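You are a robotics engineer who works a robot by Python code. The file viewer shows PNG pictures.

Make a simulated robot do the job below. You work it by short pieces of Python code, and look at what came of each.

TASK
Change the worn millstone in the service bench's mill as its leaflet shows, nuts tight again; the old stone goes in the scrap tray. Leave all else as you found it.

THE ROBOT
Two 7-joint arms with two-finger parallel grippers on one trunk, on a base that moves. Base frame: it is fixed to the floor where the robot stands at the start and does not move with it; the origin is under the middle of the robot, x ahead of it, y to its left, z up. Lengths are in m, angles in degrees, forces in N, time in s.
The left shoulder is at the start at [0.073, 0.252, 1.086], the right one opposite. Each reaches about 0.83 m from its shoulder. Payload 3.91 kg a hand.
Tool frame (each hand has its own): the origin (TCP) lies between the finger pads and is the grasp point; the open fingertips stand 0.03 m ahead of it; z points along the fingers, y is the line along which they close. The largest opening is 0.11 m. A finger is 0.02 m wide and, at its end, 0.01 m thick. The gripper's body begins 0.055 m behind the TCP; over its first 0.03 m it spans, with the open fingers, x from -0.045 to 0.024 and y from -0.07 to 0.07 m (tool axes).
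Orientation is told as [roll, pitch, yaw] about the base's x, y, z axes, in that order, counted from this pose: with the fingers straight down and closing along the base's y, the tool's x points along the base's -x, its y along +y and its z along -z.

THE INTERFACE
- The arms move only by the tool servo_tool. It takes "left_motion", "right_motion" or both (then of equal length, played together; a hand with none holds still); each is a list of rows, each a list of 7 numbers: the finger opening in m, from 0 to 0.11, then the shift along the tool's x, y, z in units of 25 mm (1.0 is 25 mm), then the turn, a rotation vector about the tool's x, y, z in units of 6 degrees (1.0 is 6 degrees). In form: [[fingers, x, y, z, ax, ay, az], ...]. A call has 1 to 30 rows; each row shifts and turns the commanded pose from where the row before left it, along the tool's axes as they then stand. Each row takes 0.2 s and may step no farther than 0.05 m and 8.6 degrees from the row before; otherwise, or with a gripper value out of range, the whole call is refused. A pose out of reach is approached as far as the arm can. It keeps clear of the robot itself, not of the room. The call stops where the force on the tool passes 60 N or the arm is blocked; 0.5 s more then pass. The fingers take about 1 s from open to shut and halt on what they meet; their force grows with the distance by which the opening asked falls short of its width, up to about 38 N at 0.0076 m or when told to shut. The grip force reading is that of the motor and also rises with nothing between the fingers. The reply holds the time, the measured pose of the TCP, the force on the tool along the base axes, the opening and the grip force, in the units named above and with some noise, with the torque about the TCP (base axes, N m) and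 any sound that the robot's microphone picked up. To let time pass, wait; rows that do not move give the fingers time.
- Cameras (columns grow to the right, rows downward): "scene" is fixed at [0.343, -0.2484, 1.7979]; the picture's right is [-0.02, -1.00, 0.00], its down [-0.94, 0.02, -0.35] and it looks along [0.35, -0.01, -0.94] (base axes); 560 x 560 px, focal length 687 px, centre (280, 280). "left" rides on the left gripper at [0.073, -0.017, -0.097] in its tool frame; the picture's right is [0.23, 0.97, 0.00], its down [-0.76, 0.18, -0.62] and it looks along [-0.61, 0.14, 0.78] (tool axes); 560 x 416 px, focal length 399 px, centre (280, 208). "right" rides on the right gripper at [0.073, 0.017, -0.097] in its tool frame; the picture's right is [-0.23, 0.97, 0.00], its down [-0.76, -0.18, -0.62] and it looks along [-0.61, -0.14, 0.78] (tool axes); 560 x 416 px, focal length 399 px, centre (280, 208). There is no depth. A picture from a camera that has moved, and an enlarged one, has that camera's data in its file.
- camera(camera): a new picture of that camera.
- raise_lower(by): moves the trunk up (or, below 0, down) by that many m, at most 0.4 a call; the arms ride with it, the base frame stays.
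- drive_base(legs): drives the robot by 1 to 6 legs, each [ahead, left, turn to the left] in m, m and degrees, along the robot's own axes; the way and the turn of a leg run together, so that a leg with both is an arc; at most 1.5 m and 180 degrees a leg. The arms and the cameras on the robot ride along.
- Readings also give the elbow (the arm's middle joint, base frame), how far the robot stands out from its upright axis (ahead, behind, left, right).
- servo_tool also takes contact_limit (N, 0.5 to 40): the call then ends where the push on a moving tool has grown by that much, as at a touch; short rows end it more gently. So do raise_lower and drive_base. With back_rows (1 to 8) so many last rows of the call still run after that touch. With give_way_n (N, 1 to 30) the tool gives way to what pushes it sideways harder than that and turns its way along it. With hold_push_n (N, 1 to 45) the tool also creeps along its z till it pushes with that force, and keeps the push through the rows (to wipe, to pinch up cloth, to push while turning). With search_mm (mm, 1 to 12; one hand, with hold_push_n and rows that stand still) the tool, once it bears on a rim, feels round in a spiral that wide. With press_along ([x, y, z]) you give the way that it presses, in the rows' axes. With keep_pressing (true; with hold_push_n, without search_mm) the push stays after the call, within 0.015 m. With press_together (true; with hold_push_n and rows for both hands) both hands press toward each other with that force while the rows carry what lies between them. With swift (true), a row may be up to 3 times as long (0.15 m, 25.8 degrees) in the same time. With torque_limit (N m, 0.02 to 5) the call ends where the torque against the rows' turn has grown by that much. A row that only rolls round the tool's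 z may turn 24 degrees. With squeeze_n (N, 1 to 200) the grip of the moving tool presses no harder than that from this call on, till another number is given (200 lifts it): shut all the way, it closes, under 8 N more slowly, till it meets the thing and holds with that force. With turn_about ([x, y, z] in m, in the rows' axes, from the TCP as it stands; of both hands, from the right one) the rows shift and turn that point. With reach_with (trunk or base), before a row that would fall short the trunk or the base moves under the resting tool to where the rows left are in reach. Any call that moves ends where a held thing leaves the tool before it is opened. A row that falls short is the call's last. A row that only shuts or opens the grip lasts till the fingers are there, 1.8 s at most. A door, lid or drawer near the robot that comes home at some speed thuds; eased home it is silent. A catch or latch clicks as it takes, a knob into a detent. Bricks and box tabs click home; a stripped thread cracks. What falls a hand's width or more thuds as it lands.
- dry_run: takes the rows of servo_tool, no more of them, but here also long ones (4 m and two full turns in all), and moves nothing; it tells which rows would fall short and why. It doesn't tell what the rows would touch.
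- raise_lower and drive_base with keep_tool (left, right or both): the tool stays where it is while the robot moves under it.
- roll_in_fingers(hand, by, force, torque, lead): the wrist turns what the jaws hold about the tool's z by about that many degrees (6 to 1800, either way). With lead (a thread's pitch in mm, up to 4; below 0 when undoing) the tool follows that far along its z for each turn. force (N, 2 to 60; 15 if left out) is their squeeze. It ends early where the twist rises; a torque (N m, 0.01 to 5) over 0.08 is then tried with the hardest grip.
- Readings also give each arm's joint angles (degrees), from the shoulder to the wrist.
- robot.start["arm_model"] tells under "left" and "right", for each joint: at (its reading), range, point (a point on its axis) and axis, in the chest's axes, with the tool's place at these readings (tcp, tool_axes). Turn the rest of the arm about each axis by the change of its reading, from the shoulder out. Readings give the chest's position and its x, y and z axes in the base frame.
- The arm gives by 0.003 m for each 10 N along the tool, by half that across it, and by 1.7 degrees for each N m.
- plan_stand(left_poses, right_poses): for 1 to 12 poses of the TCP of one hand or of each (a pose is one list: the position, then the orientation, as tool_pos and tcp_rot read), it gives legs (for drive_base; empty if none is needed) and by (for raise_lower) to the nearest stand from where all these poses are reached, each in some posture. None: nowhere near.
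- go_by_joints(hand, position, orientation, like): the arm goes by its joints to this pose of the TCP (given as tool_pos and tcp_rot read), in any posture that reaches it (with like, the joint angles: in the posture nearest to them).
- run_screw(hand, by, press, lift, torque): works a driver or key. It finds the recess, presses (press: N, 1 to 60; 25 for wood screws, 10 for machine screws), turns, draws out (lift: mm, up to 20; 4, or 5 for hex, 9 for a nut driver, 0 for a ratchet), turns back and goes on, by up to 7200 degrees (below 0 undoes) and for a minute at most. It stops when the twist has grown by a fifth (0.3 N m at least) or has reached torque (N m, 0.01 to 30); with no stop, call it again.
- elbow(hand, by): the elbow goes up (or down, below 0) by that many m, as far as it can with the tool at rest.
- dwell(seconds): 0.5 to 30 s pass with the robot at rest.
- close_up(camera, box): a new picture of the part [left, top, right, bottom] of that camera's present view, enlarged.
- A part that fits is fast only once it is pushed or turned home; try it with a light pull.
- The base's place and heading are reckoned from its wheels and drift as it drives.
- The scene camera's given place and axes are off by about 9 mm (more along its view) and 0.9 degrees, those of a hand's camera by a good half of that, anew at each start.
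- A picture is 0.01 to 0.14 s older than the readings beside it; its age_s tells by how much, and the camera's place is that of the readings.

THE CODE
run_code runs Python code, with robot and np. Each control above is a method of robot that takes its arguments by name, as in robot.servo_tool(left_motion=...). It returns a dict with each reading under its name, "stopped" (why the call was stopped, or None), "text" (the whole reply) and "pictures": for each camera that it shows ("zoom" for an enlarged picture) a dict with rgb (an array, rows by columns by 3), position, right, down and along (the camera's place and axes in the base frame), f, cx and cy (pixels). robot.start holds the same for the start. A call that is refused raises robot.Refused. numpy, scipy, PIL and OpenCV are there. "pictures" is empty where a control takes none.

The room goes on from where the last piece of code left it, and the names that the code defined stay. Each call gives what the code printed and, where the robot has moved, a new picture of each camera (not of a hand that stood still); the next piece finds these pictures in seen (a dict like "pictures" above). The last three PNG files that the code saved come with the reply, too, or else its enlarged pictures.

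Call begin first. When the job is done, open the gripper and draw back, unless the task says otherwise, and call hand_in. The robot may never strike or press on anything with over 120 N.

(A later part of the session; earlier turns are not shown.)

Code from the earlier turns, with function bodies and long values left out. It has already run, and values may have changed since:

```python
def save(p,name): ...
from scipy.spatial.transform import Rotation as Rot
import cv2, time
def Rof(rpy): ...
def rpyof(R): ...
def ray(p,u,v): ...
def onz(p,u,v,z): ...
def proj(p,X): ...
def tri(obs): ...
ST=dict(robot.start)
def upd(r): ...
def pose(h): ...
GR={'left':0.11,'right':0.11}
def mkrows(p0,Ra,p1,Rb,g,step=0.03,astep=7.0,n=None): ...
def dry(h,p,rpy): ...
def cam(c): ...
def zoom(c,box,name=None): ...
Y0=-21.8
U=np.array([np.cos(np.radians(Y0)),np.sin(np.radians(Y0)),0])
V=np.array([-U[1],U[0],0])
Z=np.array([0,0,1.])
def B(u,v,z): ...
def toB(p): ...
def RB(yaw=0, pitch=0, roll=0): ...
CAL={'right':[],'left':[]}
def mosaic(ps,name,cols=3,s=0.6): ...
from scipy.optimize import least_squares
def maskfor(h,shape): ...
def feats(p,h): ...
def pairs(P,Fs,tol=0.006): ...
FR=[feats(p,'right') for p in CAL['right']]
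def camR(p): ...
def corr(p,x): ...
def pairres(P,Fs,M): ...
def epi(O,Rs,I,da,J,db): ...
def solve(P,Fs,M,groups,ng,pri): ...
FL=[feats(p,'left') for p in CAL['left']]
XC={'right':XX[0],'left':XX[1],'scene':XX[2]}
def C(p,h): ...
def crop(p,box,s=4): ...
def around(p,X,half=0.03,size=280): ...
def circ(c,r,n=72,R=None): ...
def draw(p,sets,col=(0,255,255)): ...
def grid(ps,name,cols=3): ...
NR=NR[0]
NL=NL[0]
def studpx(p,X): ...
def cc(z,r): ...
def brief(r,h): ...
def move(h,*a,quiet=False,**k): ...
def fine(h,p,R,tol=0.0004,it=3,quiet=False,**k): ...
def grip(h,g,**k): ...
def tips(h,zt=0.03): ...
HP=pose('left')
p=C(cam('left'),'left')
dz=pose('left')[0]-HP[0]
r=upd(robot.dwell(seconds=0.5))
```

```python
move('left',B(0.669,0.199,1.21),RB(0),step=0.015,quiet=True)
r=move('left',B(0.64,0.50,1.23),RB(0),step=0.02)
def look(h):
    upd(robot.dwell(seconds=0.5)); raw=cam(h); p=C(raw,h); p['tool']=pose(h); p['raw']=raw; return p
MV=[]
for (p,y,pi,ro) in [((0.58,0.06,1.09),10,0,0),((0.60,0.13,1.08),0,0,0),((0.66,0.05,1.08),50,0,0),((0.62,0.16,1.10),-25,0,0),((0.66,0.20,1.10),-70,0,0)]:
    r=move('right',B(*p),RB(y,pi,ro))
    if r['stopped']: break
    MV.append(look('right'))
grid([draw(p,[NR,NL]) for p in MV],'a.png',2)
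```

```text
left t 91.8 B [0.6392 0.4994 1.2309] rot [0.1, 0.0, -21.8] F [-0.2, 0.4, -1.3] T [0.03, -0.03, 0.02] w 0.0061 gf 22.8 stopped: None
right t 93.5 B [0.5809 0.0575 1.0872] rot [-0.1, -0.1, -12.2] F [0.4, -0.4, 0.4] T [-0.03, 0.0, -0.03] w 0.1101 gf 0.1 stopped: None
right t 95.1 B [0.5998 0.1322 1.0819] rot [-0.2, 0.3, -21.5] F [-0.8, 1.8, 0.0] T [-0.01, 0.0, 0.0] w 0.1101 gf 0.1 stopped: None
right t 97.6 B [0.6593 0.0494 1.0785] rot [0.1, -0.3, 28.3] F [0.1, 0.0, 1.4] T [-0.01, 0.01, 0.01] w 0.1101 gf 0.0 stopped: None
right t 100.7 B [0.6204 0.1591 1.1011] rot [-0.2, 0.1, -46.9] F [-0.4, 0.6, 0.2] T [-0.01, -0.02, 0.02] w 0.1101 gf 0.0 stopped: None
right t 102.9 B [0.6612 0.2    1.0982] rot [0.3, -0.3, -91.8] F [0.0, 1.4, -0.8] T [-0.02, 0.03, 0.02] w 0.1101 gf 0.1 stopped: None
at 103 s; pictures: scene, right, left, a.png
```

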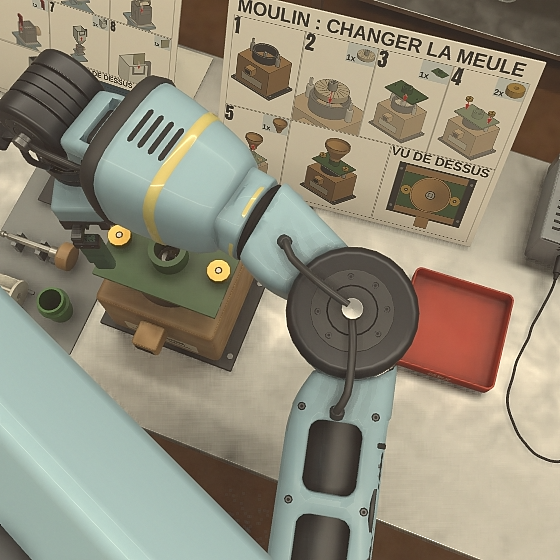

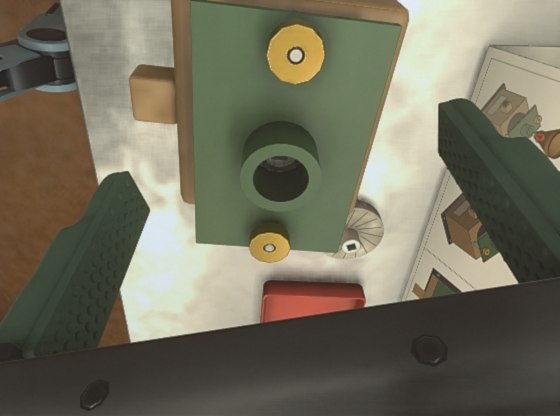

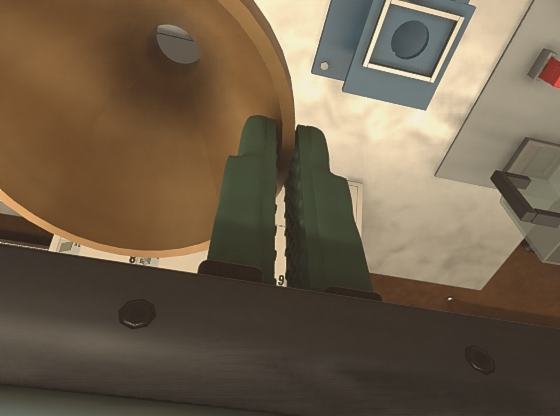

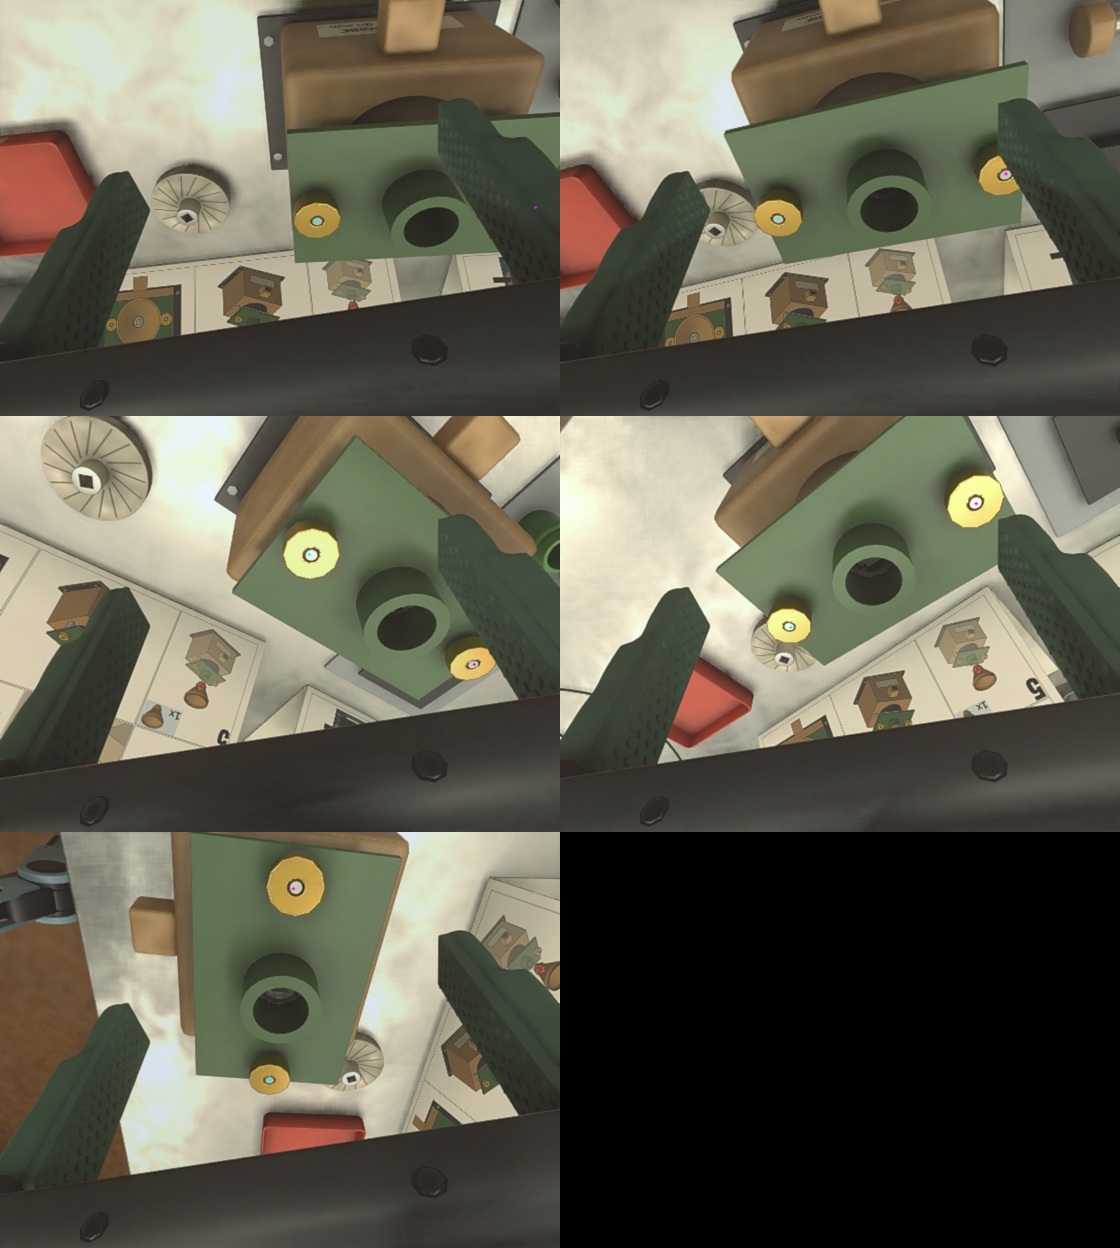

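```python
P=CAL['right']+[p['raw'] for p in MV]+CAL['left']
Fs=FR+[feats(p,'right') for p in MV]+FL
M=pairs(P,Fs,0.006); print(len(M))
# add stud centres as features
def rawpx(q,p,u,v): s=q['f']/p['f']; return ((u-q['cx'])/s+p['cx'],(v-q['cy'])/s+p['cy'])
stud={'NR':{},'NL':{}}
for nm,X,idx in(('NR',NR,[0,1,2,3,4]),('NL',NL,[2,3,4])):
    for i in idx:
        q,u,v,n=studpx(MV[i],X); stud[nm][i]=rawpx(q,MV[i],u,v); print(nm,i,stud[nm][i],n)
for nm in stud:
    ks={}
    for i,uv in stud[nm].items():
        f=Fs[10+i]; Fs[10+i]=(np.vstack([f[0],uv]),f[1]); ks[i]=len(f[0])
    for i in ks:
        for j in ks:
            if i<j: M+= [(10+i,ks[i],10+j,ks[j])]*8
XX2=solve(P,Fs,M,[0]*15+[1]*9,2,([0.004]*3+[0.008]*3)*2)
XC['right']=XX2[0];XC['left']=XX2[1]
MV=[dict(C(p['raw'],'right'),raw=p['raw'],tool=p['tool']) for p in MV]
for nm in stud:
    res=tri([(MV[i],*uv) for i,uv in stud[nm].items()]);print(nm,toB(res[0]),res[1]);globals()[nm]=res[0]
print(np.linalg.norm(NR-NL))
p0=pose('right')[0].copy();cum=np.zeros(3)
for d in ([0,0,0],[0.001,0,0],[0.001,0,0],[0,0,0],[-0.001,0,0],[-0.001,0,0],[0,0.001,0],[0,-0.001,0],[0,0,0.001],[0,0,-0.001],[0,0,0]):
    r=move('right',d=d,quiet=True,hold=1);cum+=d;a=pose('right')[0]-p0
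    upd(robot.dwell(seconds=0.5));print(cum*1000,a*1000,(pose('right')[0]-p0)*1000,ST['right_tcp_rot'])
```

```text
8029
NR 0 (np.float64(317.32443181818184), np.float64(221.4298513986014)) 2288
NR 1 (np.float64(218.11021341463416), np.float64(219.21676829268293)) 2132
NR 2 (np.float64(311.4263409780136), np.float64(139.27663002274448)) 2638
NR 3 (np.float64(229.13962728551337), np.float64(210.71550632911394)) 2133
NR 4 (np.float64(269.6126155672164), np.float64(248.17903860569714)) 2001
NL 2 (np.float64(473.13629470348576), np.float64(248.51902444545044)) 2209
NL 3 (np.float64(415.7042903692976), np.float64(86.98524619840694)) 2762
NL 4 (np.float64(296.0317792252314), np.float64(55.67223174494342)) 2917
med err before 0.8688069483498109 after 0.17499985075724137
sol [[-0.0022 -0.0047  0.0009 -0.0003  0.0036  0.0088]
 [-0.0004  0.0004  0.0008 -0.0011 -0.0003  0.0026]]
sd [[0.0003 0.0006 0.0007 0.0007 0.0008 0.0009]
 [0.0005 0.0007 0.0008 0.001  0.001  0.0009]]
per view rms [0.0003 0.0004 0.0002 0.0012 0.0007 0.0003]
NR [0.6696 0.0756 0.9876] [0.0006, 0.0002, 0.0002, 0.0011, 0.0006]
NL [0.6693 0.212  0.9867] [0.0004, 0.0007, 0.0004]
0.13638625253431777
[0. 0. 0.] [-0.1 -0.1  0. ] [-0.1 -0.1  0. ] [0.5, 0.0, -91.7]
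[1. 0. 0.] [-0.1 -0.1  0. ] [-0.1 -0.1  0. ] [0.5, 0.0, -91.7]
[2. 0. 0.] [3.8 1.  0.9] [3.6 1.1 0.8] [0.5, 0.0, -91.7]
[2. 0. 0.] [3.6 1.  0.9] [3.6 0.9 0.9] [0.5, 0.0, -91.7]
[1. 0. 0.] [0.8 1.1 1.2] [0.9 1.  1.4] [0.5, 0.0, -91.7]
[0. 0. 0.] [-1.1  0.2 -0.3] [-1.1  0.3 -0.3] [0.5, 0.0, -91.7]
[0. 1. 0.] [-0.4  1.5  1.2] [-0.4  1.5  1.2] [0.5, 0.0, -91.7]
[0. 0. 0.] [-0.2  1.6  1.1] [-0.3  1.6  1. ] [0.5, 0.0, -91.7]
[0. 0. 1.] [-0.5 -0.7  1.4] [-0.4 -0.7  1.6] [0.5, 0.0, -91.7]
[0. 0. 0.] [-1.  -0.2  1.3] [-1.  -0.2  1.3] [0.5, 0.0, -91.7]
[0. 0. 0.] [-1.  -0.2  1.3] [-1.  -0.2  1.3] [0.5, 0.0, -91.7]
at 115 s; pictures: scene
```

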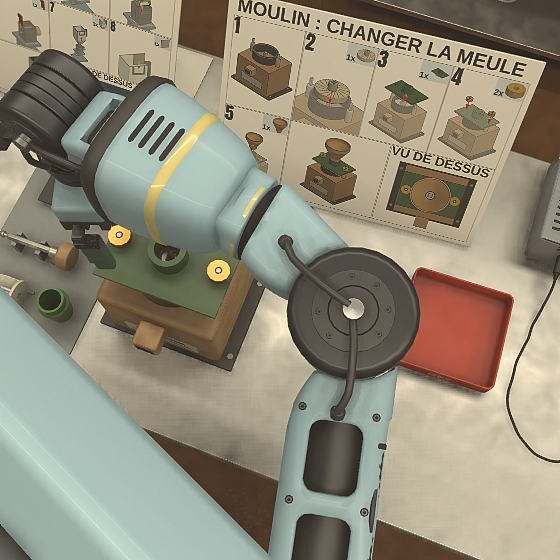

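```python
CMD={h:pose(h) for h in('left','right')}
def sync(h): CMD[h]=pose(h)
def go(h,p=None,R=None,d=None,g=None,step=0.03,astep=7.0,hold=1,quiet=False,blend=0.25,n=None,**kw):
    p0,Ra=CMD[h]
    p1=p0.copy() if p is None else np.array(p,float)
    if d is not None: p1=p1+np.array(d,float)
    Rb=Ra if R is None else R
    if g is not None: GR[h]=g
    rows=mkrows(p0,Ra,p1,Rb,GR[h],step,astep,n)+[[GR[h],0,0,0,0,0,0]]*hold
    bad=False
    for i in range(0,len(rows),30):
        r=upd(robot.servo_tool(**{h+'_motion':rows[i:i+30]},**kw))
        bad=bool(r['stopped']) or 'out of reach' in r['text']
        if bad: break
    pm,Rm=pose(h)
    if bad or any(k in kw for k in('give_way_n','hold_push_n')): sync(h)
    else:
        if np.linalg.norm(r[h+'_force'])>3 : blend=0
        if np.linalg.norm(pm-p1)>0.005 and blend>0: blend=1
        CMD[h]=(p1+blend*(pm-p1),Rb@Rot.from_rotvec(blend*Rot.from_matrix(Rb.T@Rm).as_rotvec()).as_matrix())
    if bad or not quiet: brief(r,h)
    return r
def fine(h,p,R,tol=0.0006,it=6,quiet=False,**k):
    r=go(h,p,R,quiet=True,hold=2,**k)
    for i in range(it):
        if r['stopped']: break
        p0,Ra=pose(h);e=p0-p
        if np.linalg.norm(e[:2])<tol and abs(e[2])<2*tol and np.degrees(Rot.from_matrix(Ra.T@R).magnitude())<0.5: break
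        r=go(h,p,R,quiet=True,hold=2,blend=0.4)
    if not quiet: brief(r,h)
    return r
MC=(NR+NL)/2;mb=toB(MC)
cs={'nr':tri([(MV[0],288,133),(MV[1],165,134),(MV[2],355,21),(MV[3],157,155),(MV[4],196,243)]),
'fr':tri([(MV[0],295,262),(MV[2],233,176),(MV[3],263,249)]),
'nl':tri([(MV[1],468,66),(MV[4],191,2)]),
'fl':tri([(MV[2],419,285),(MV[4],400,25),(MV[1],461,222)])}
for k,v in cs.items(): print(k,toB(v[0])-[mb[0],mb[1],0],v[1])
def nutm(X): return [circ([X[0],X[1],0.987],0.015,36),circ([X[0],X[1],0.974],0.015,36)]
col=[cc(0.997,0.0245),cc(0.997,0.016),cc(0.974,0.0245)]
grid([draw(around(MV[i],NR,0.025,350),nutm(NR)) for i in(0,2,4)]+[draw(around(MV[i],MC,0.04,350),col) for i in(0,2,4)],'a.png',3)
```

```text
nr [-0.0545 -0.084   0.9705] [0.0005, 0.0003, 0.0006, 0.0007, 0.0004]
fr [ 0.053 -0.084  0.972] [0.0005, 0.0005, 0.001]
nl [-0.0543  0.0835  0.9716] [0.0004, 0.0004]
fl [0.0542 0.0846 0.9714] [0.0007, 0.0009, 0.0007]
at 115 s; pictures: a.png
```

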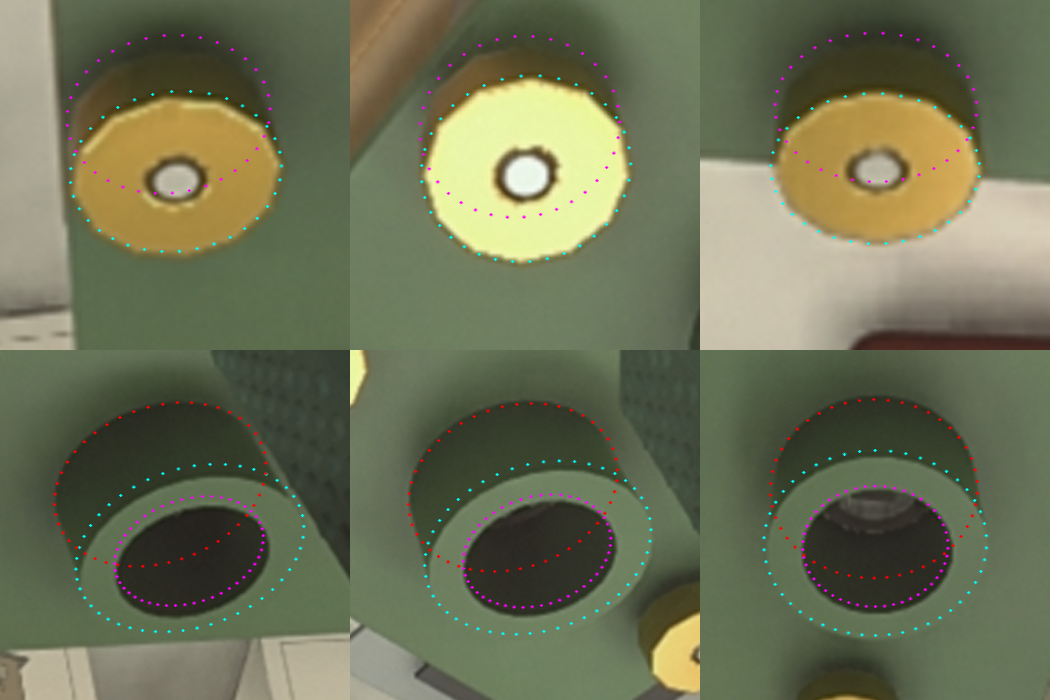

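```python
def rect(p,c,half=0.02,n=400):
    # top view: picture up = +u, picture left = +v
    s=(np.arange(n)+0.5)/n*2*half-half
    X=np.array(c)[None,None,:]-s[:,None,None]*U-s[None,:,None]*V
    d=X-p['position'];w=d@p['along']
    mx=(p['cx']+p['f']*(d@p['right'])/w-0.5).astype(np.float32);my=(p['cy']+p['f']*(d@p['down'])/w-0.5).astype(np.float32)
    im=cv2.remap(np.asarray(p['rgb']).astype(np.uint8),mx,my,cv2.INTER_CUBIC)
    return dict(rgb=im,c=np.array(c),half=half,n=n)
def unrect(q,x,y): return q['c']-U*(y/q['n']*2-1)*q['half']-V*(x/q['n']*2-1)*q['half']
def ticks(q,mm=5):
    im=q['rgb'].copy();n=q['n'];k=n/(2*q['half'])/1000
    for i in range(-40,41):
        t=int(round(n/2+i*mm*k))
        if 0<=t<n:
            cv2.line(im,(t,n//2-3),(t,n//2+3),(255,0,0),1);cv2.line(im,(n//2-3,t),(n//2+3,t),(255,0,0),1)
    return dict(q,rgb=im)
def nutphase(p,c):
    q=rect(p,c,0.02,400);g=q['rgb'][:,:,0].astype(np.float32)
    A=np.radians(np.arange(0,360,2));rr=np.arange(120,180,0.5);out=[]
    for a in A:
        pr=cv2.remap(g,(199.5-rr*np.sin(a)).astype(np.float32)[None],(199.5-rr*np.cos(a)).astype(np.float32)[None],cv2.INTER_LINEAR)[0]
        d=-np.gradient(cv2.GaussianBlur(pr[None],(0,0),3)[0]);out.append(rr[d.argmax()]/10)
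    out=np.array(out);Mx=np.stack([A*0+1,np.cos(A),np.sin(A),np.cos(2*A),np.sin(2*A),np.cos(12*A),np.sin(12*A)],1)
    x=least_squares(lambda x:Mx@x-out,[15,0,0,0,0,0,0],loss='cauchy',f_scale=0.2).x
    return dict(r=x[0].round(2),du=x[1].round(2),dv=x[2].round(2),amp=np.hypot(x[5],x[6]).round(2),corner=(np.degrees(np.arctan2(x[6],x[5]))/12%30).round(1))
NR[2]=NL[2]=0.9877
for i in(1,2,3,4): print('NR',i,nutphase(MV[i],NR))
for i in(3,4): print('NL',i,nutphase(MV[i],NL))
grid([ticks(rect(MV[2],NR)),ticks(rect(MV[4],NL))],'a.png',2)
```

```text
NR 1 {'r': np.float64(14.34), 'du': np.float64(-0.35), 'dv': np.float64(0.08), 'amp': np.float64(0.19), 'corner': np.float64(5.6)}
NR 2 {'r': np.float64(14.33), 'du': np.float64(-0.16), 'dv': np.float64(-0.07), 'amp': np.float64(0.19), 'corner': np.float64(5.9)}
NR 3 {'r': np.float64(14.33), 'du': np.float64(-1.56), 'dv': np.float64(0.23), 'amp': np.float64(0.12), 'corner': np.float64(5.8)}
NR 4 {'r': np.float64(14.15), 'du': np.float64(0.29), 'dv': np.float64(1.47), 'amp': np.float64(0.14), 'corner': np.float64(7.7)}
NL 3 {'r': np.float64(14.25), 'du': np.float64(-1.64), 'dv': np.float64(-0.4), 'amp': np.float64(0.11), 'corner': np.float64(5.8)}
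NL 4 {'r': np.float64(14.4), 'du': np.float64(0.16), 'dv': np.float64(0.44), 'amp': np.float64(0.19), 'corner': np.float64(6.0)}
at 115 s; pictures: a.png
```

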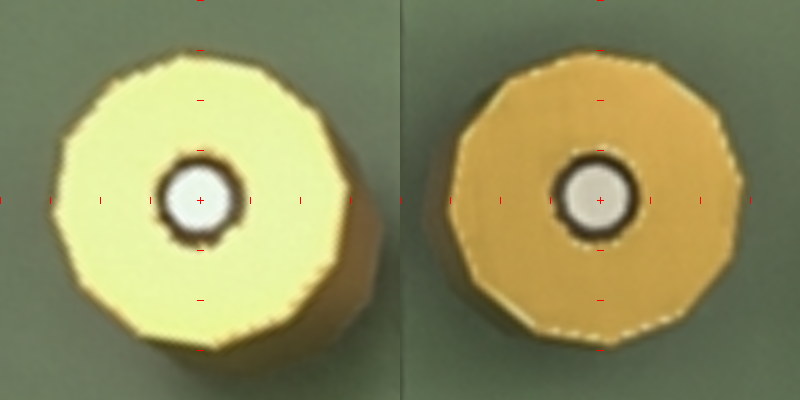

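```python
def at(X,z): return np.array([X[0],X[1],z])
go('right',at(NR,1.07),RB(-69),g=0.040,quiet=True)
r=fine('right',at(NR,1.025),RB(-69),step=0.015);print(r['right_joint angles'],toB(NR))
p=look('right');print(nutphase(p,NR))
save(draw(crop(p,[140,20,420,240],3),nutm(NR)+[tips('right')]),'a.png')
```

```text
right t 120.0 B [0.6691 0.0753 1.0261] rot [0.0, -0.1, -90.7] F [0.3, -0.2, 1.0] T [0.01, 0.01, -0.03] w 0.0398 gf 0.2 stopped: None
[113.0, 16.6, -97.0, 95.8, -85.1, 84.2, -32.3] [0.6696 0.0756 0.9877]
{'r': np.float64(14.37), 'du': np.float64(-0.18), 'dv': np.float64(-0.06), 'amp': np.float64(0.2), 'corner': np.float64(6.2)}
at 121 s; pictures: scene, right, a.png
```

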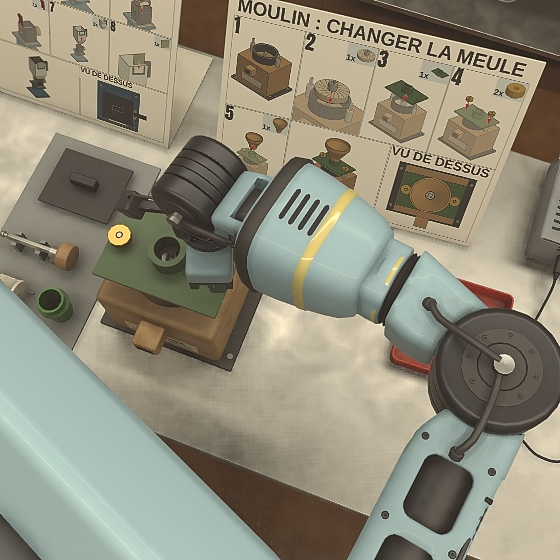

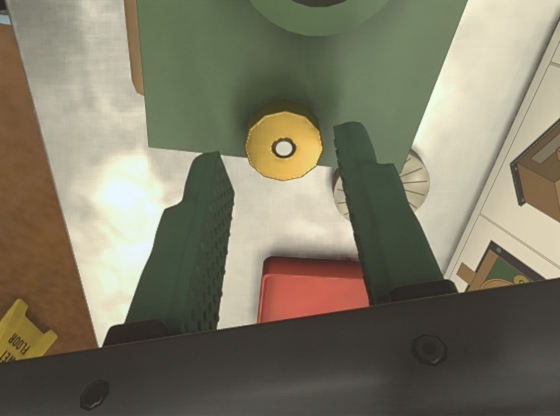

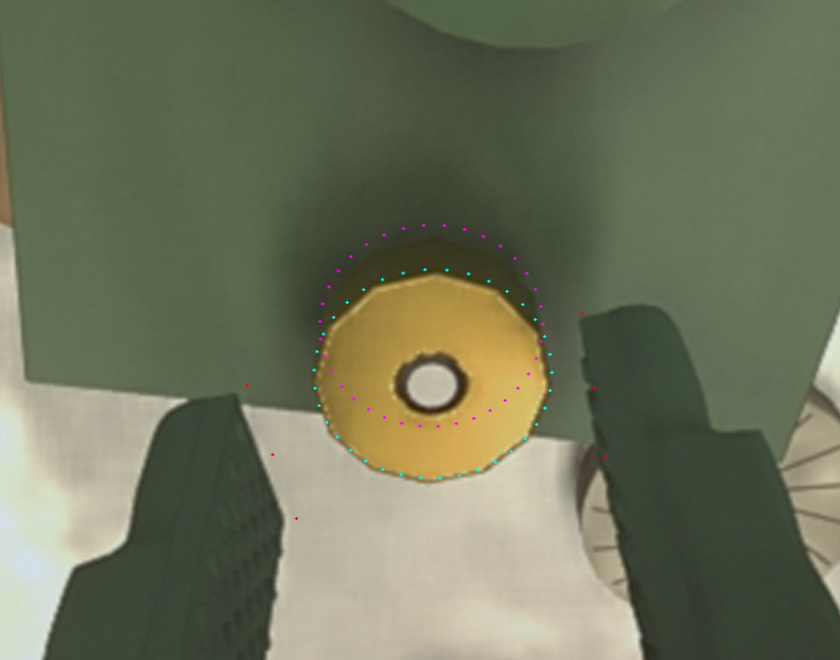

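```python
r=go('right',at(NR,1.0075),RB(-69),step=0.006,contact_limit=6)
r=fine('right',at(NR,1.0075),RB(-69))
r=grip('right',0.0,squeeze_n=200)
y=-69
for i in range(8):
    y+=1.5
    r=go('right',CMD['right'][0],RB(y),blend=0,hold=2)
    if abs(r['right_ft_torque'][2])>1.5: break
p=look('right');print(nutphase(p,NR))
```

```text
right t 121.6 B [0.6703 0.0754 1.0067] rot [0.0, -0.1, -90.7] F [-0.1, 0.5, 0.1] T [-0.02, 0.01, 0.02] w 0.0398 gf 0.1 stopped: None
right t 122.3 B [0.6699 0.0757 1.0066] rot [0.0, -0.1, -90.7] F [-0.6, 0.2, -0.1] T [-0.01, 0.0, -0.03] w 0.0398 gf 0.0 stopped: None
right t 123.3 B [0.6702 0.0758 1.0071] rot [0.1, -0.1, -91.1] F [2.8, 0.5, -0.2] T [0.01, -0.01, 0.01] w 0.028 gf 38.0 stopped: None
right t 124.0 B [0.6703 0.0755 1.0071] rot [0.2, -0.1, -89.8] F [2.9, -0.8, 2.8] T [-0.02, -0.02, -0.06] w 0.0277 gf 38.3 stopped: None
right t 124.7 B [0.6702 0.0758 1.0071] rot [0.3, -0.2, -88.2] F [2.9, -1.4, 3.0] T [-0.05, 0.01, 0.07] w 0.0276 gf 37.8 stopped: None
right t 125.4 B [0.6702 0.0757 1.0071] rot [0.3, -0.1, -86.6] F [2.6, -1.1, 1.3] T [-0.01, 0.05, 0.03] w 0.0271 gf 38.3 stopped: None
right t 126.1 B [0.6703 0.0758 1.007 ] rot [0.1, -0.2, -85.2] F [-0.1, -0.7, 2.8] T [0.0, -0.09, -0.08] w 0.027 gf 38.2 stopped: None
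right t 126.8 B [0.6704 0.0759 1.007 ] rot [0.1, -0.1, -83.8] F [0.8, 0.3, 2.5] T [0.03, 0.03, -0.03] w 0.027 gf 38.1 stopped: None
right t 127.5 B [0.6704 0.0759 1.007 ] rot [0.0, -0.1, -82.3] F [0.8, -0.1, 3.2] T [0.02, 0.04, -0.02] w 0.027 gf 38.2 stopped: None
right t 128.2 B [0.6703 0.076  1.0071] rot [0.1, -0.2, -81.0] F [0.1, -1.6, -0.1] T [0.0, -0.02, 0.01] w 0.027 gf 37.7 stopped: None
right t 128.9 B [0.6699 0.0754 1.0071] rot [0.0, -0.1, -79.3] F [0.7, -3.2, 2.7] T [-0.03, 0.02, -0.07] w 0.027 gf 37.8 stopped: None
{'r': np.float64(14.31), 'du': np.float64(-1.24), 'dv': np.float64(0.27), 'amp': np.float64(0.15), 'corner': np.float64(11.6)}
at 129 s; pictures: scene, right
```

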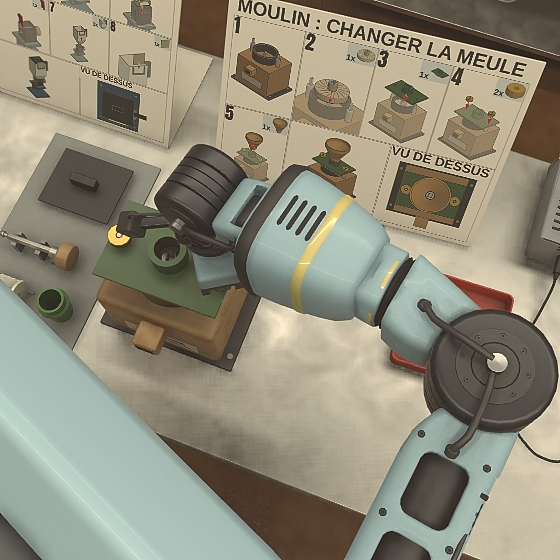

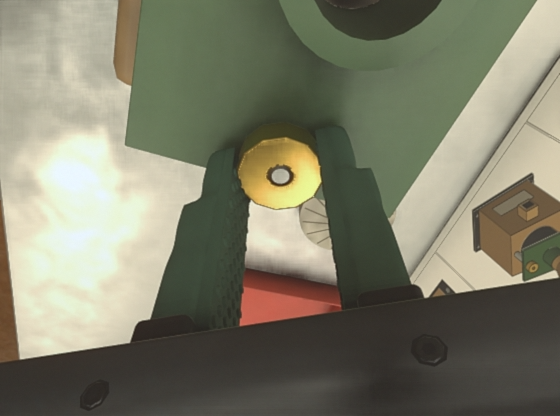

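```python
r=upd(robot.roll_in_fingers(hand='right',by=-360,force=20,lead=-2)); brief(r,'right'); sync('right'); GR['right']=r['right_width']
print(r['text'])
p=look('right');print(nutphase(p,NR))
save(draw(around(p,NR,0.03,700),nutm(NR)+[tips('right')]),'a.png')
```

```text
right t 159.3 B [0.6697 0.0768 1.0082] rot [-0.2, -0.1, -79.3] F [-0.2, 0.8, 0.8] T [-0.04, 0.0, -0.03] w 0.0422 gf 0.0 stopped: None
t: 159.3
left_tool_pos: [0.7767, 0.2258, 1.2317]
left_tcp_rot: [0.1, 0.0, -21.8]
left_force: [-0.1, 0.1, -1.1]
left_mean force: [-0.32, 0.11, -0.78]
left_ft_torque: [0.04, 0.0, -0.02]
left_width: 0.0061
left_gripper_force: 22.9
left_joint angles: [147.9, 64.8, -106.3, 98.8, -69.9, 107.8, -145.3]
left_elbow: [0.5961, 0.4504, 1.3176]
right_tool_pos: [0.6503, -0.1774, 1.0082]
right_tcp_rot: [-0.2, -0.1, -79.3]
right_force: [-0.2, 0.8, 0.8]
right_mean force: [-0.03, 0.08, 0.1]
right_ft_torque: [-0.04, 0.0, -0.03]
right_width: 0.0422
right_gripper_force: 0.0
right_joint angles: [104.5, 16.4, -89.3, 95.2, -92.7, 90.4, -43.7]
right_elbow: [0.4594, -0.4187, 1.1981]
trunk travel left (down, up): [-0.469, 0.045]
robot x, y, heading: [0.2369, 0.0119, -21.8]
stands out: [0.514, 0.28, 0.612, 0.374]
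chest position: [0.2539, 0.005, 1.2207]
chest axes: [[0.8872, -0.3528, -0.2974], [0.3695, 0.9292, 0.0], [0.2763, -0.1099, 0.9548]]
fingers rolled: -360.0
strokes: 4
{'r': np.float64(14.47), 'du': np.float64(1.22), 'dv': np.float64(-0.08), 'amp': np.float64(0.14), 'corner': np.float64(11.0)}
at 160 s; pictures: scene, right, a.png
```

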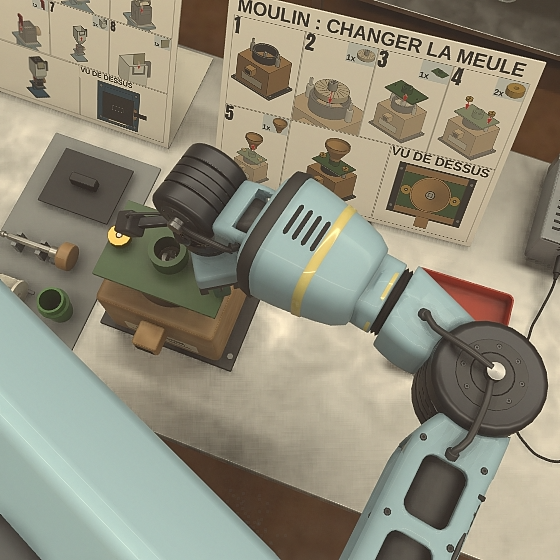

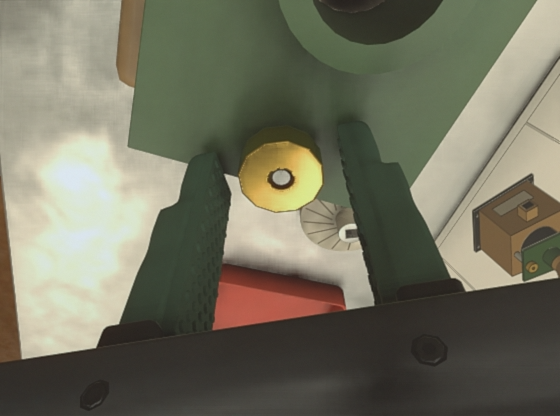

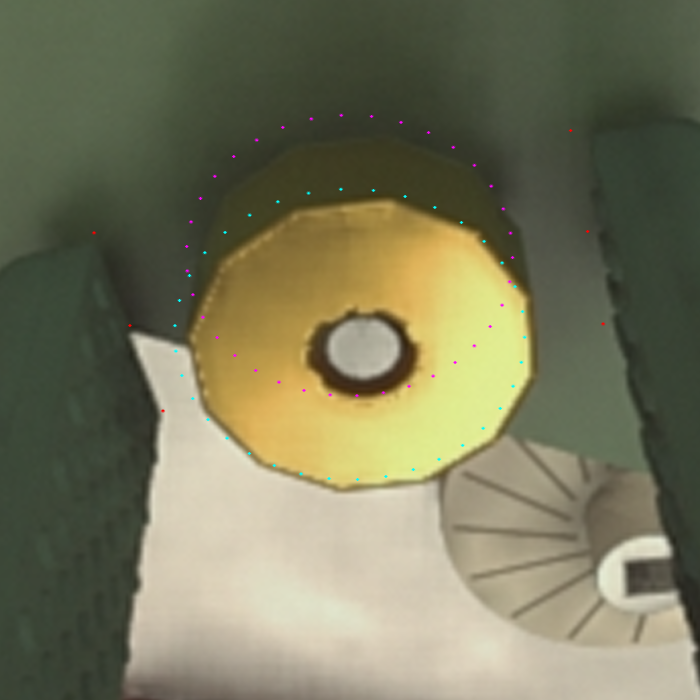

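```python
t0=time.time()
r=upd(robot.roll_in_fingers(hand='right',by=-1080,force=20,lead=-1.1)); brief(r,'right'); sync('right'); GR['right']=r['right_width']
print(r['text'].split('\n')[-3:],time.time()-t0)
p=look('right')
save(draw(around(p,NR,0.03,700),nutm(NR)+[tips('right')]),'a.png')
```

```text
right t 227.8 B [0.6714 0.0771 1.0114] rot [0.3, -0.8, 20.1] F [0.1, 0.5, -0.3] T [0.01, 0.01, -0.04] w 0.0422 gf 0.1 stopped: None
['chest axes: [[0.8872, -0.3528, -0.2974], [0.3695, 0.9292, 0.0], [0.2763, -0.1099, 0.9548]]', 'fingers rolled: -1000.0', 'strokes: 7'] 134.8884789943695
at 228 s; pictures: scene, right, a.png
```

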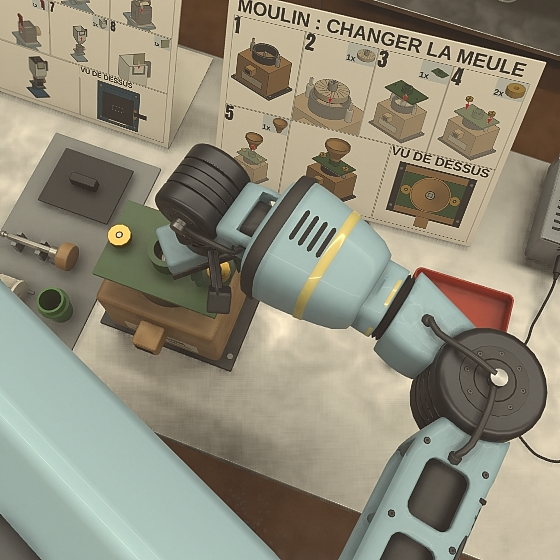

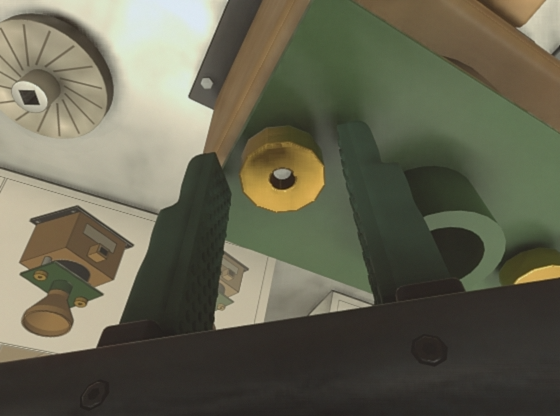

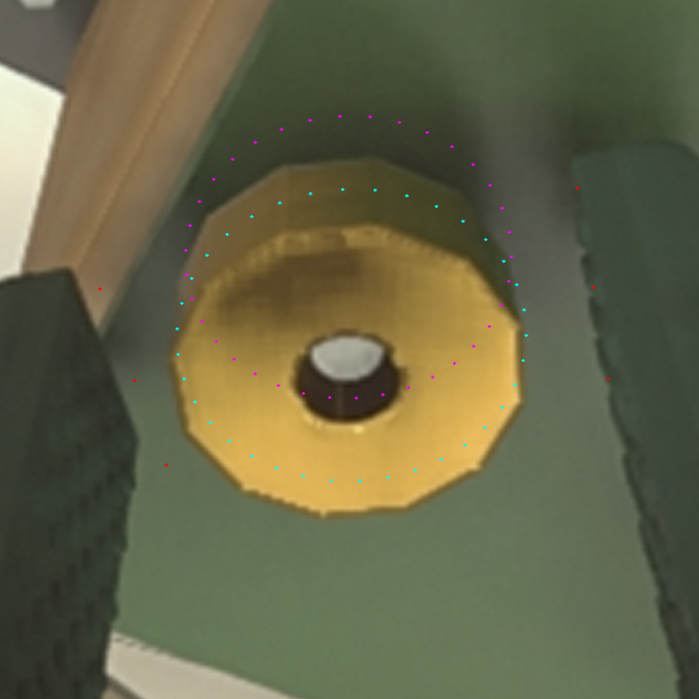

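```python
print(r['text'])
def camtool(p,tool):
    p0,R=tool; return R.T@(p['position']-p0), R.T@np.array(p['along'])
print(camtool(p['raw'],p['tool']),p['tool'][0])
for m in MV: print(camtool(m['raw'],m['tool']))
for i in range(3):
    p=look('right');print(camtool(p['raw'],p['tool']),toB(p['tool'][0]),ST['right_tcp_rot'],ST['right_joint angles'])
save(draw(around(p,NR,0.03,700),nutm(NR)+[tips('right')]),'a.png')
```

```text
t: 227.8
left_tool_pos: [0.7767, 0.2258, 1.2317]
left_tcp_rot: [0.1, 0.0, -21.8]
left_force: [0.7, 0.1, -0.8]
left_mean force: [-0.07, 0.3, -0.77]
left_ft_torque: [0.02, -0.03, 0.03]
left_width: 0.0061
left_gripper_force: 22.9
left_joint angles: [147.9, 64.8, -106.3, 98.8, -69.9, 107.8, -145.3]
left_elbow: [0.5961, 0.4504, 1.3176]
right_tool_pos: [0.652, -0.1777, 1.0114]
right_tcp_rot: [0.3, -0.8, 20.1]
right_force: [0.1, 0.5, -0.3]
right_mean force: [-0.05, 0.01, 0.08]
right_ft_torque: [0.01, 0.01, -0.04]
right_width: 0.0422
right_gripper_force: 0.1
right_joint angles: [102.0, 17.0, -85.7, 95.9, -95.0, 92.5, -143.3]
right_elbow: [0.4562, -0.4205, 1.1883]
trunk travel left (down, up): [-0.469, 0.045]
robot x, y, heading: [0.2369, 0.0119, -21.8]
stands out: [0.509, 0.28, 0.612, 0.38]
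chest position: [0.2539, 0.005, 1.2207]
chest axes: [[0.8872, -0.3528, -0.2974], [0.3695, 0.9292, 0.0], [0.2763, -0.1099, 0.9548]]
fingers rolled: -1000.0
strokes: 7
(array([ 0.0753,  0.0171, -0.0981]), array([-0.6063, -0.1403,  0.7827])) [ 0.652  -0.1776  1.0114]
(array([ 0.0725,  0.0183, -0.0969]), array([-0.6071, -0.1448,  0.7812]))
(array([ 0.0719,  0.0161, -0.0977]), array([-0.6053, -0.1422,  0.7832]))
(array([ 0.0726,  0.0168, -0.098 ]), array([-0.6072, -0.1433,  0.7815]))
(array([ 0.073 ,  0.0164, -0.0969]), array([-0.6075, -0.1414,  0.7816]))
(array([ 0.072 ,  0.019 , -0.0985]), array([-0.6081, -0.1449,  0.7806]))
(array([ 0.0753,  0.0171, -0.0981]), array([-0.6063, -0.1403,  0.7827])) [0.6713 0.0772 1.0114] [0.3, -0.8, 20.1] [102.0, 17.0, -85.7, 95.9, -95.0, 92.5, -143.3]
(array([ 0.0753,  0.0171, -0.0981]), array([-0.6063, -0.1404,  0.7827])) [0.6713 0.0772 1.0114] [0.3, -0.8, 20.1] [102.0, 17.0, -85.7, 95.9, -95.0, 92.5, -143.3]
(array([ 0.0753,  0.0172, -0.0981]), array([-0.6063, -0.1404,  0.7827])) [0.6714 0.0771 1.0114] [0.3, -0.8, 20.1] [102.0, 17.0, -85.7, 95.9, -95.0, 92.5, -143.3]
at 230 s; pictures: scene, a.png
```

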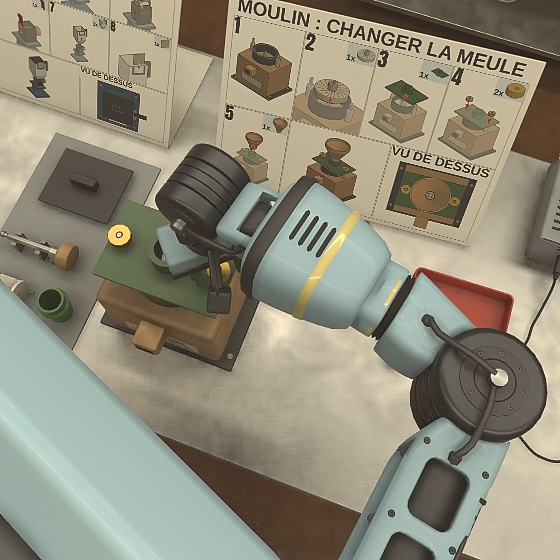

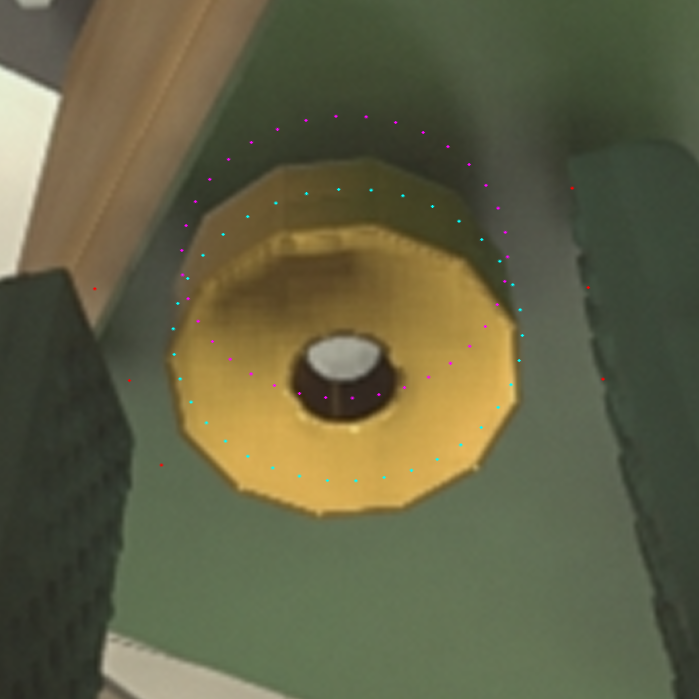

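```python
# fixed camera pose in tool frame
def nomcam(h):
    s=1 if h=='right' else -1
    al=np.array([-0.6075,-0.1418*s,0.7815]);rt=np.array([-0.2275*s,0.9738,0]);al/=np.linalg.norm(al);rt-=al*(rt@al);rt/=np.linalg.norm(rt)
    return dict(position=np.array([0.073,0.017*s,-0.097]),right=rt,down=np.cross(al,rt),along=al,f=399.0,cx=280.,cy=208.)
def camat(h,tool,rgb=None):
    q=corr(nomcam(h),XC[h]);p0,R=tool
    return dict(position=p0+R@q['position'],right=R@q['right'],down=R@q['down'],along=R@q['along'],f=399.0,cx=280.,cy=208.,rgb=rgb)
def shift(a,b):
    ga=cv2.cvtColor(a,cv2.COLOR_RGB2GRAY).astype(np.float32);gb=cv2.cvtColor(b,cv2.COLOR_RGB2GRAY).astype(np.float32)
    W=np.eye(2,3,dtype=np.float32);_,W=cv2.findTransformECC(ga,gb,W,cv2.MOTION_TRANSLATION,(3,100,1e-6),None,7);return W[:,2]
T0=pose('right');p=look('right');c=at(NR,0.9925)
ref=rect(camat('right',T0,p['rgb']),c,0.017,170)['rgb'];cp0=p['position'].copy();cum=np.zeros(3)
for d in ([0.001,0],[0.001,0],[-0.001,0],[-0.001,0],[-0.0005,0],[-0.0005,0],[0,0.001],[0,-0.001],[0,-0.001],[0.001,0.001],[0,0]):
    dd=B(d[0],d[1],0);cum+=dd
    go('right',d=dd,quiet=True,blend=0);p=look('right')
    s=shift(ref,rect(camat('right',T0,p['rgb']),c,0.017,170)['rgb'])*0.2
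    print('cmd',toB(cum)[:2]*1000,'image',np.array([s[1],s[0]]).round(2),'tcp read',(toB(pose('right')[0]-T0[0])*1000).round(1),'cam read',(toB(p['position']-cp0)*1000).round(1))
```

```text
cmd [1. 0.] image [ 0.3  -0.88] tcp read [-0.4 -2.3 -0.9] cam read [ 0.1 -0.1 -1.7]
cmd [2. 0.] image [ 1.42 -0.88] tcp read [ 0.8 -1.5  0. ] cam read [ 3.1 -0.3 -0.8]
cmd [1. 0.] image [ 0.32 -0.84] tcp read [ 0.  -1.9  0.4] cam read [ 0.4 -0.8 -1.1]
cmd [0. 0.] image [-0.9  -0.37] tcp read [-2.5 -1.4 -0.8] cam read [-0.7  0.5 -1.9]
cmd [-0.5  0. ] image [-0.87 -0.32] tcp read [-2.5 -1.4 -0.8] cam read [-0.7  0.5 -1.9]
cmd [-1.  0.] image [-1.8  -0.68] tcp read [-3.6 -1.5  0.4] cam read [-1.1  0.7 -0.9]
cmd [-1.  1.] image [-1.46  0.68] tcp read [-3.8 -0.4  0.8] cam read [-0.5  1.2  0. ]
cmd [-1. -0.] image [-1.14 -0.23] tcp read [-4.  -2.2 -0.6] cam read [-0.3 -1.3  0.6]
cmd [-1. -1.] image [-0.84 -1.16] tcp read [-2.1 -0.9  1.8] cam read [-0.5 -0.5  0.2]
cmd [ 0. -0.] image [ 0.22 -0.18] tcp read [-1.6 -1.3  0.4] cam read [ 0.8  0.7 -0.4]
cmd [ 0. -0.] image [ 0.21 -0.24] tcp read [-1.6 -1.4  0.4] cam read [ 0.8  0.7 -0.4]
at 242 s; pictures: scene
```

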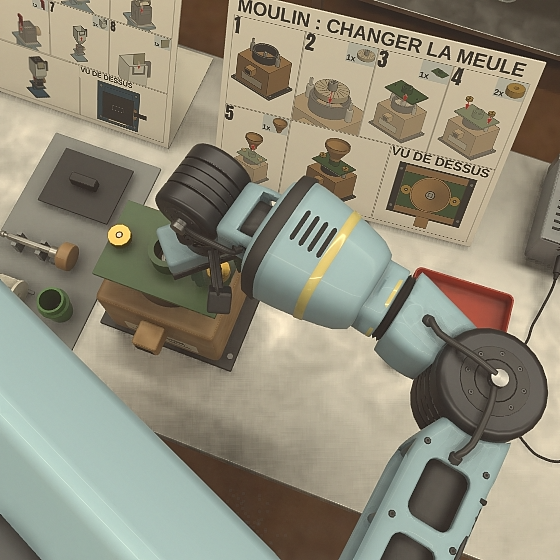

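```python
import functools
_go=go
def go(*a,**k):
    k.setdefault('blend',0.12); return _go(*a,**k)
def resync(h,n=6,amp=0.0015):
    # estimate the commanded pose by averaging noisy readings over tiny up-down moves
    ps=[];Rs=[];off=0
    for i in range(n):
        dz=amp if i%2==0 else -amp; off+=dz
        upd(robot.servo_tool(**{h+'_motion':[[GR[h],*[float(x) for x in pose(h)[1].T@Z*dz/0.025],0,0,0],[GR[h],0,0,0,0,0,0]]}))
        p,R=pose(h);ps.append(p-Z*off);Rs.append(R)
    CMD[h]=(np.mean(ps,0)+Z*off,Rot.from_matrix(np.array(Rs)).mean().as_matrix())
def yawB(h): return ((rpyof(CMD[h][1])[2]-Y0)+200)%360-200
def roll(by,lead,force=20,**k):
    r=upd(robot.roll_in_fingers(hand='right',by=by,force=force,lead=lead,**k)); brief(r,'right'); sync('right')
    ls=r['text'].split('\n');i=[j for j,l in enumerate(ls) if l.startswith('chest axes')][0];print(ls[i+1:])
    GR['right']=r['right_width'] if r['right_gripper_force']<3 else 0.0
    return r
resync('right');print(toB(CMD['right'][0]),rpyof(CMD['right'][1]))
turns=1366/360
go('right',at(NR,1.0075+turns*0.00125),RB(-100),g=0.040)
print(ST['right_joint angles'])
r=roll(-1080,-1.25)
p=look('right')
save(draw(around(p,NR,0.03,700),nutm(NR)),'a.png')
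```

```text
[0.6702 0.0765 1.0116] [ 0.3 -0.8 20.1]
right t 249.3 B [0.6677 0.0765 1.0108] rot [-0.1, -0.1, -121.8] F [-0.5, 0.1, 0.1] T [-0.01, -0.01, -0.03] w 0.0402 gf 0.0 stopped: None
[98.0, 16.2, -80.8, 95.6, -98.2, 97.5, -1.7]
right t 257.1 B [0.6714 0.0784 1.0162] rot [0.0, 0.1, 28.6] F [0.6, 0.0, -0.6] T [0.0, 0.02, 0.03] w 0.0273 gf 17.8 stopped: it has come off its thread and is still held
['fingers rolled: -150.0', 'strokes: 2', 'stopped: it has come off its thread and is still held']
at 258 s; pictures: scene, right, a.png
```

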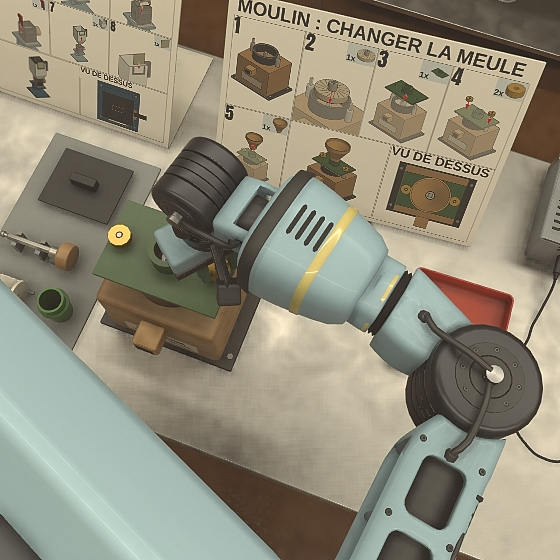

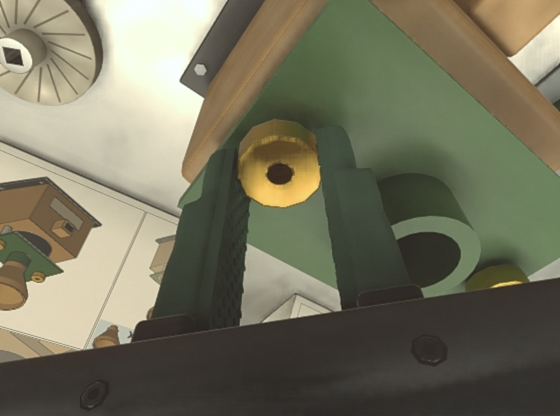

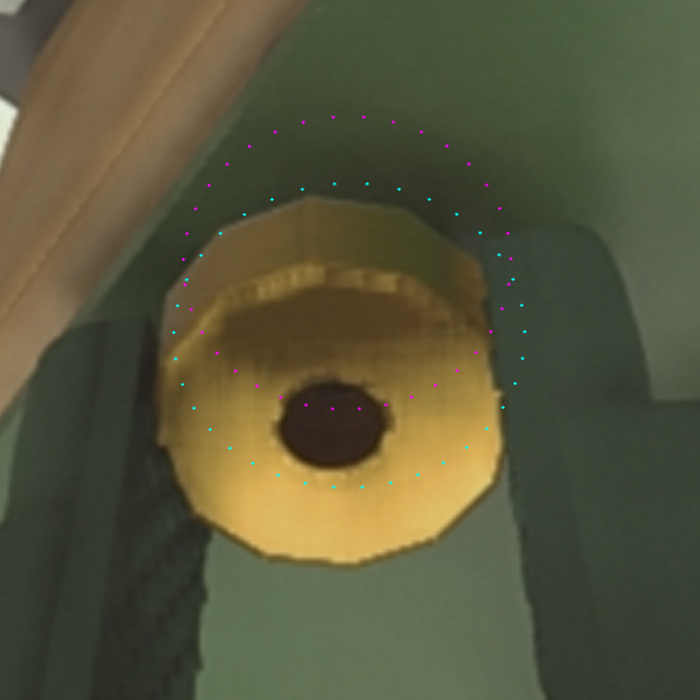

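```python
r=go('right',d=[0,0,0.02],step=0.004,contact_limit=8)
NUT1IN=look('right')
r=go('right',d=[0,0,0.03],step=0.015,quiet=True)
r=go('right',B(0.655,-0.07,1.06),RB(0),quiet=True)
r=go('right',B(0.655,-0.07,0.85),RB(0),step=0.025)
p=look('right')
grid([crop(NUT1IN,[180,40,380,240],3),crop(p,[180,40,380,240],3)],'a.png',2)
```

```text
right t 259.2 B [0.6726 0.0784 1.0377] rot [0.0, 0.1, 28.6] F [1.0, 0.1, -0.8] T [0.02, 0.01, -0.02] w 0.0268 gf 36.6 stopped: None
right t 265.0 B [ 0.6575 -0.0695  0.8498] rot [0.2, 0.2, -21.7] F [-0.1, 0.4, -1.8] T [0.02, 0.01, 0.01] w 0.0268 gf 37.3 stopped: None
at 265 s; pictures: scene, right, a.png
```

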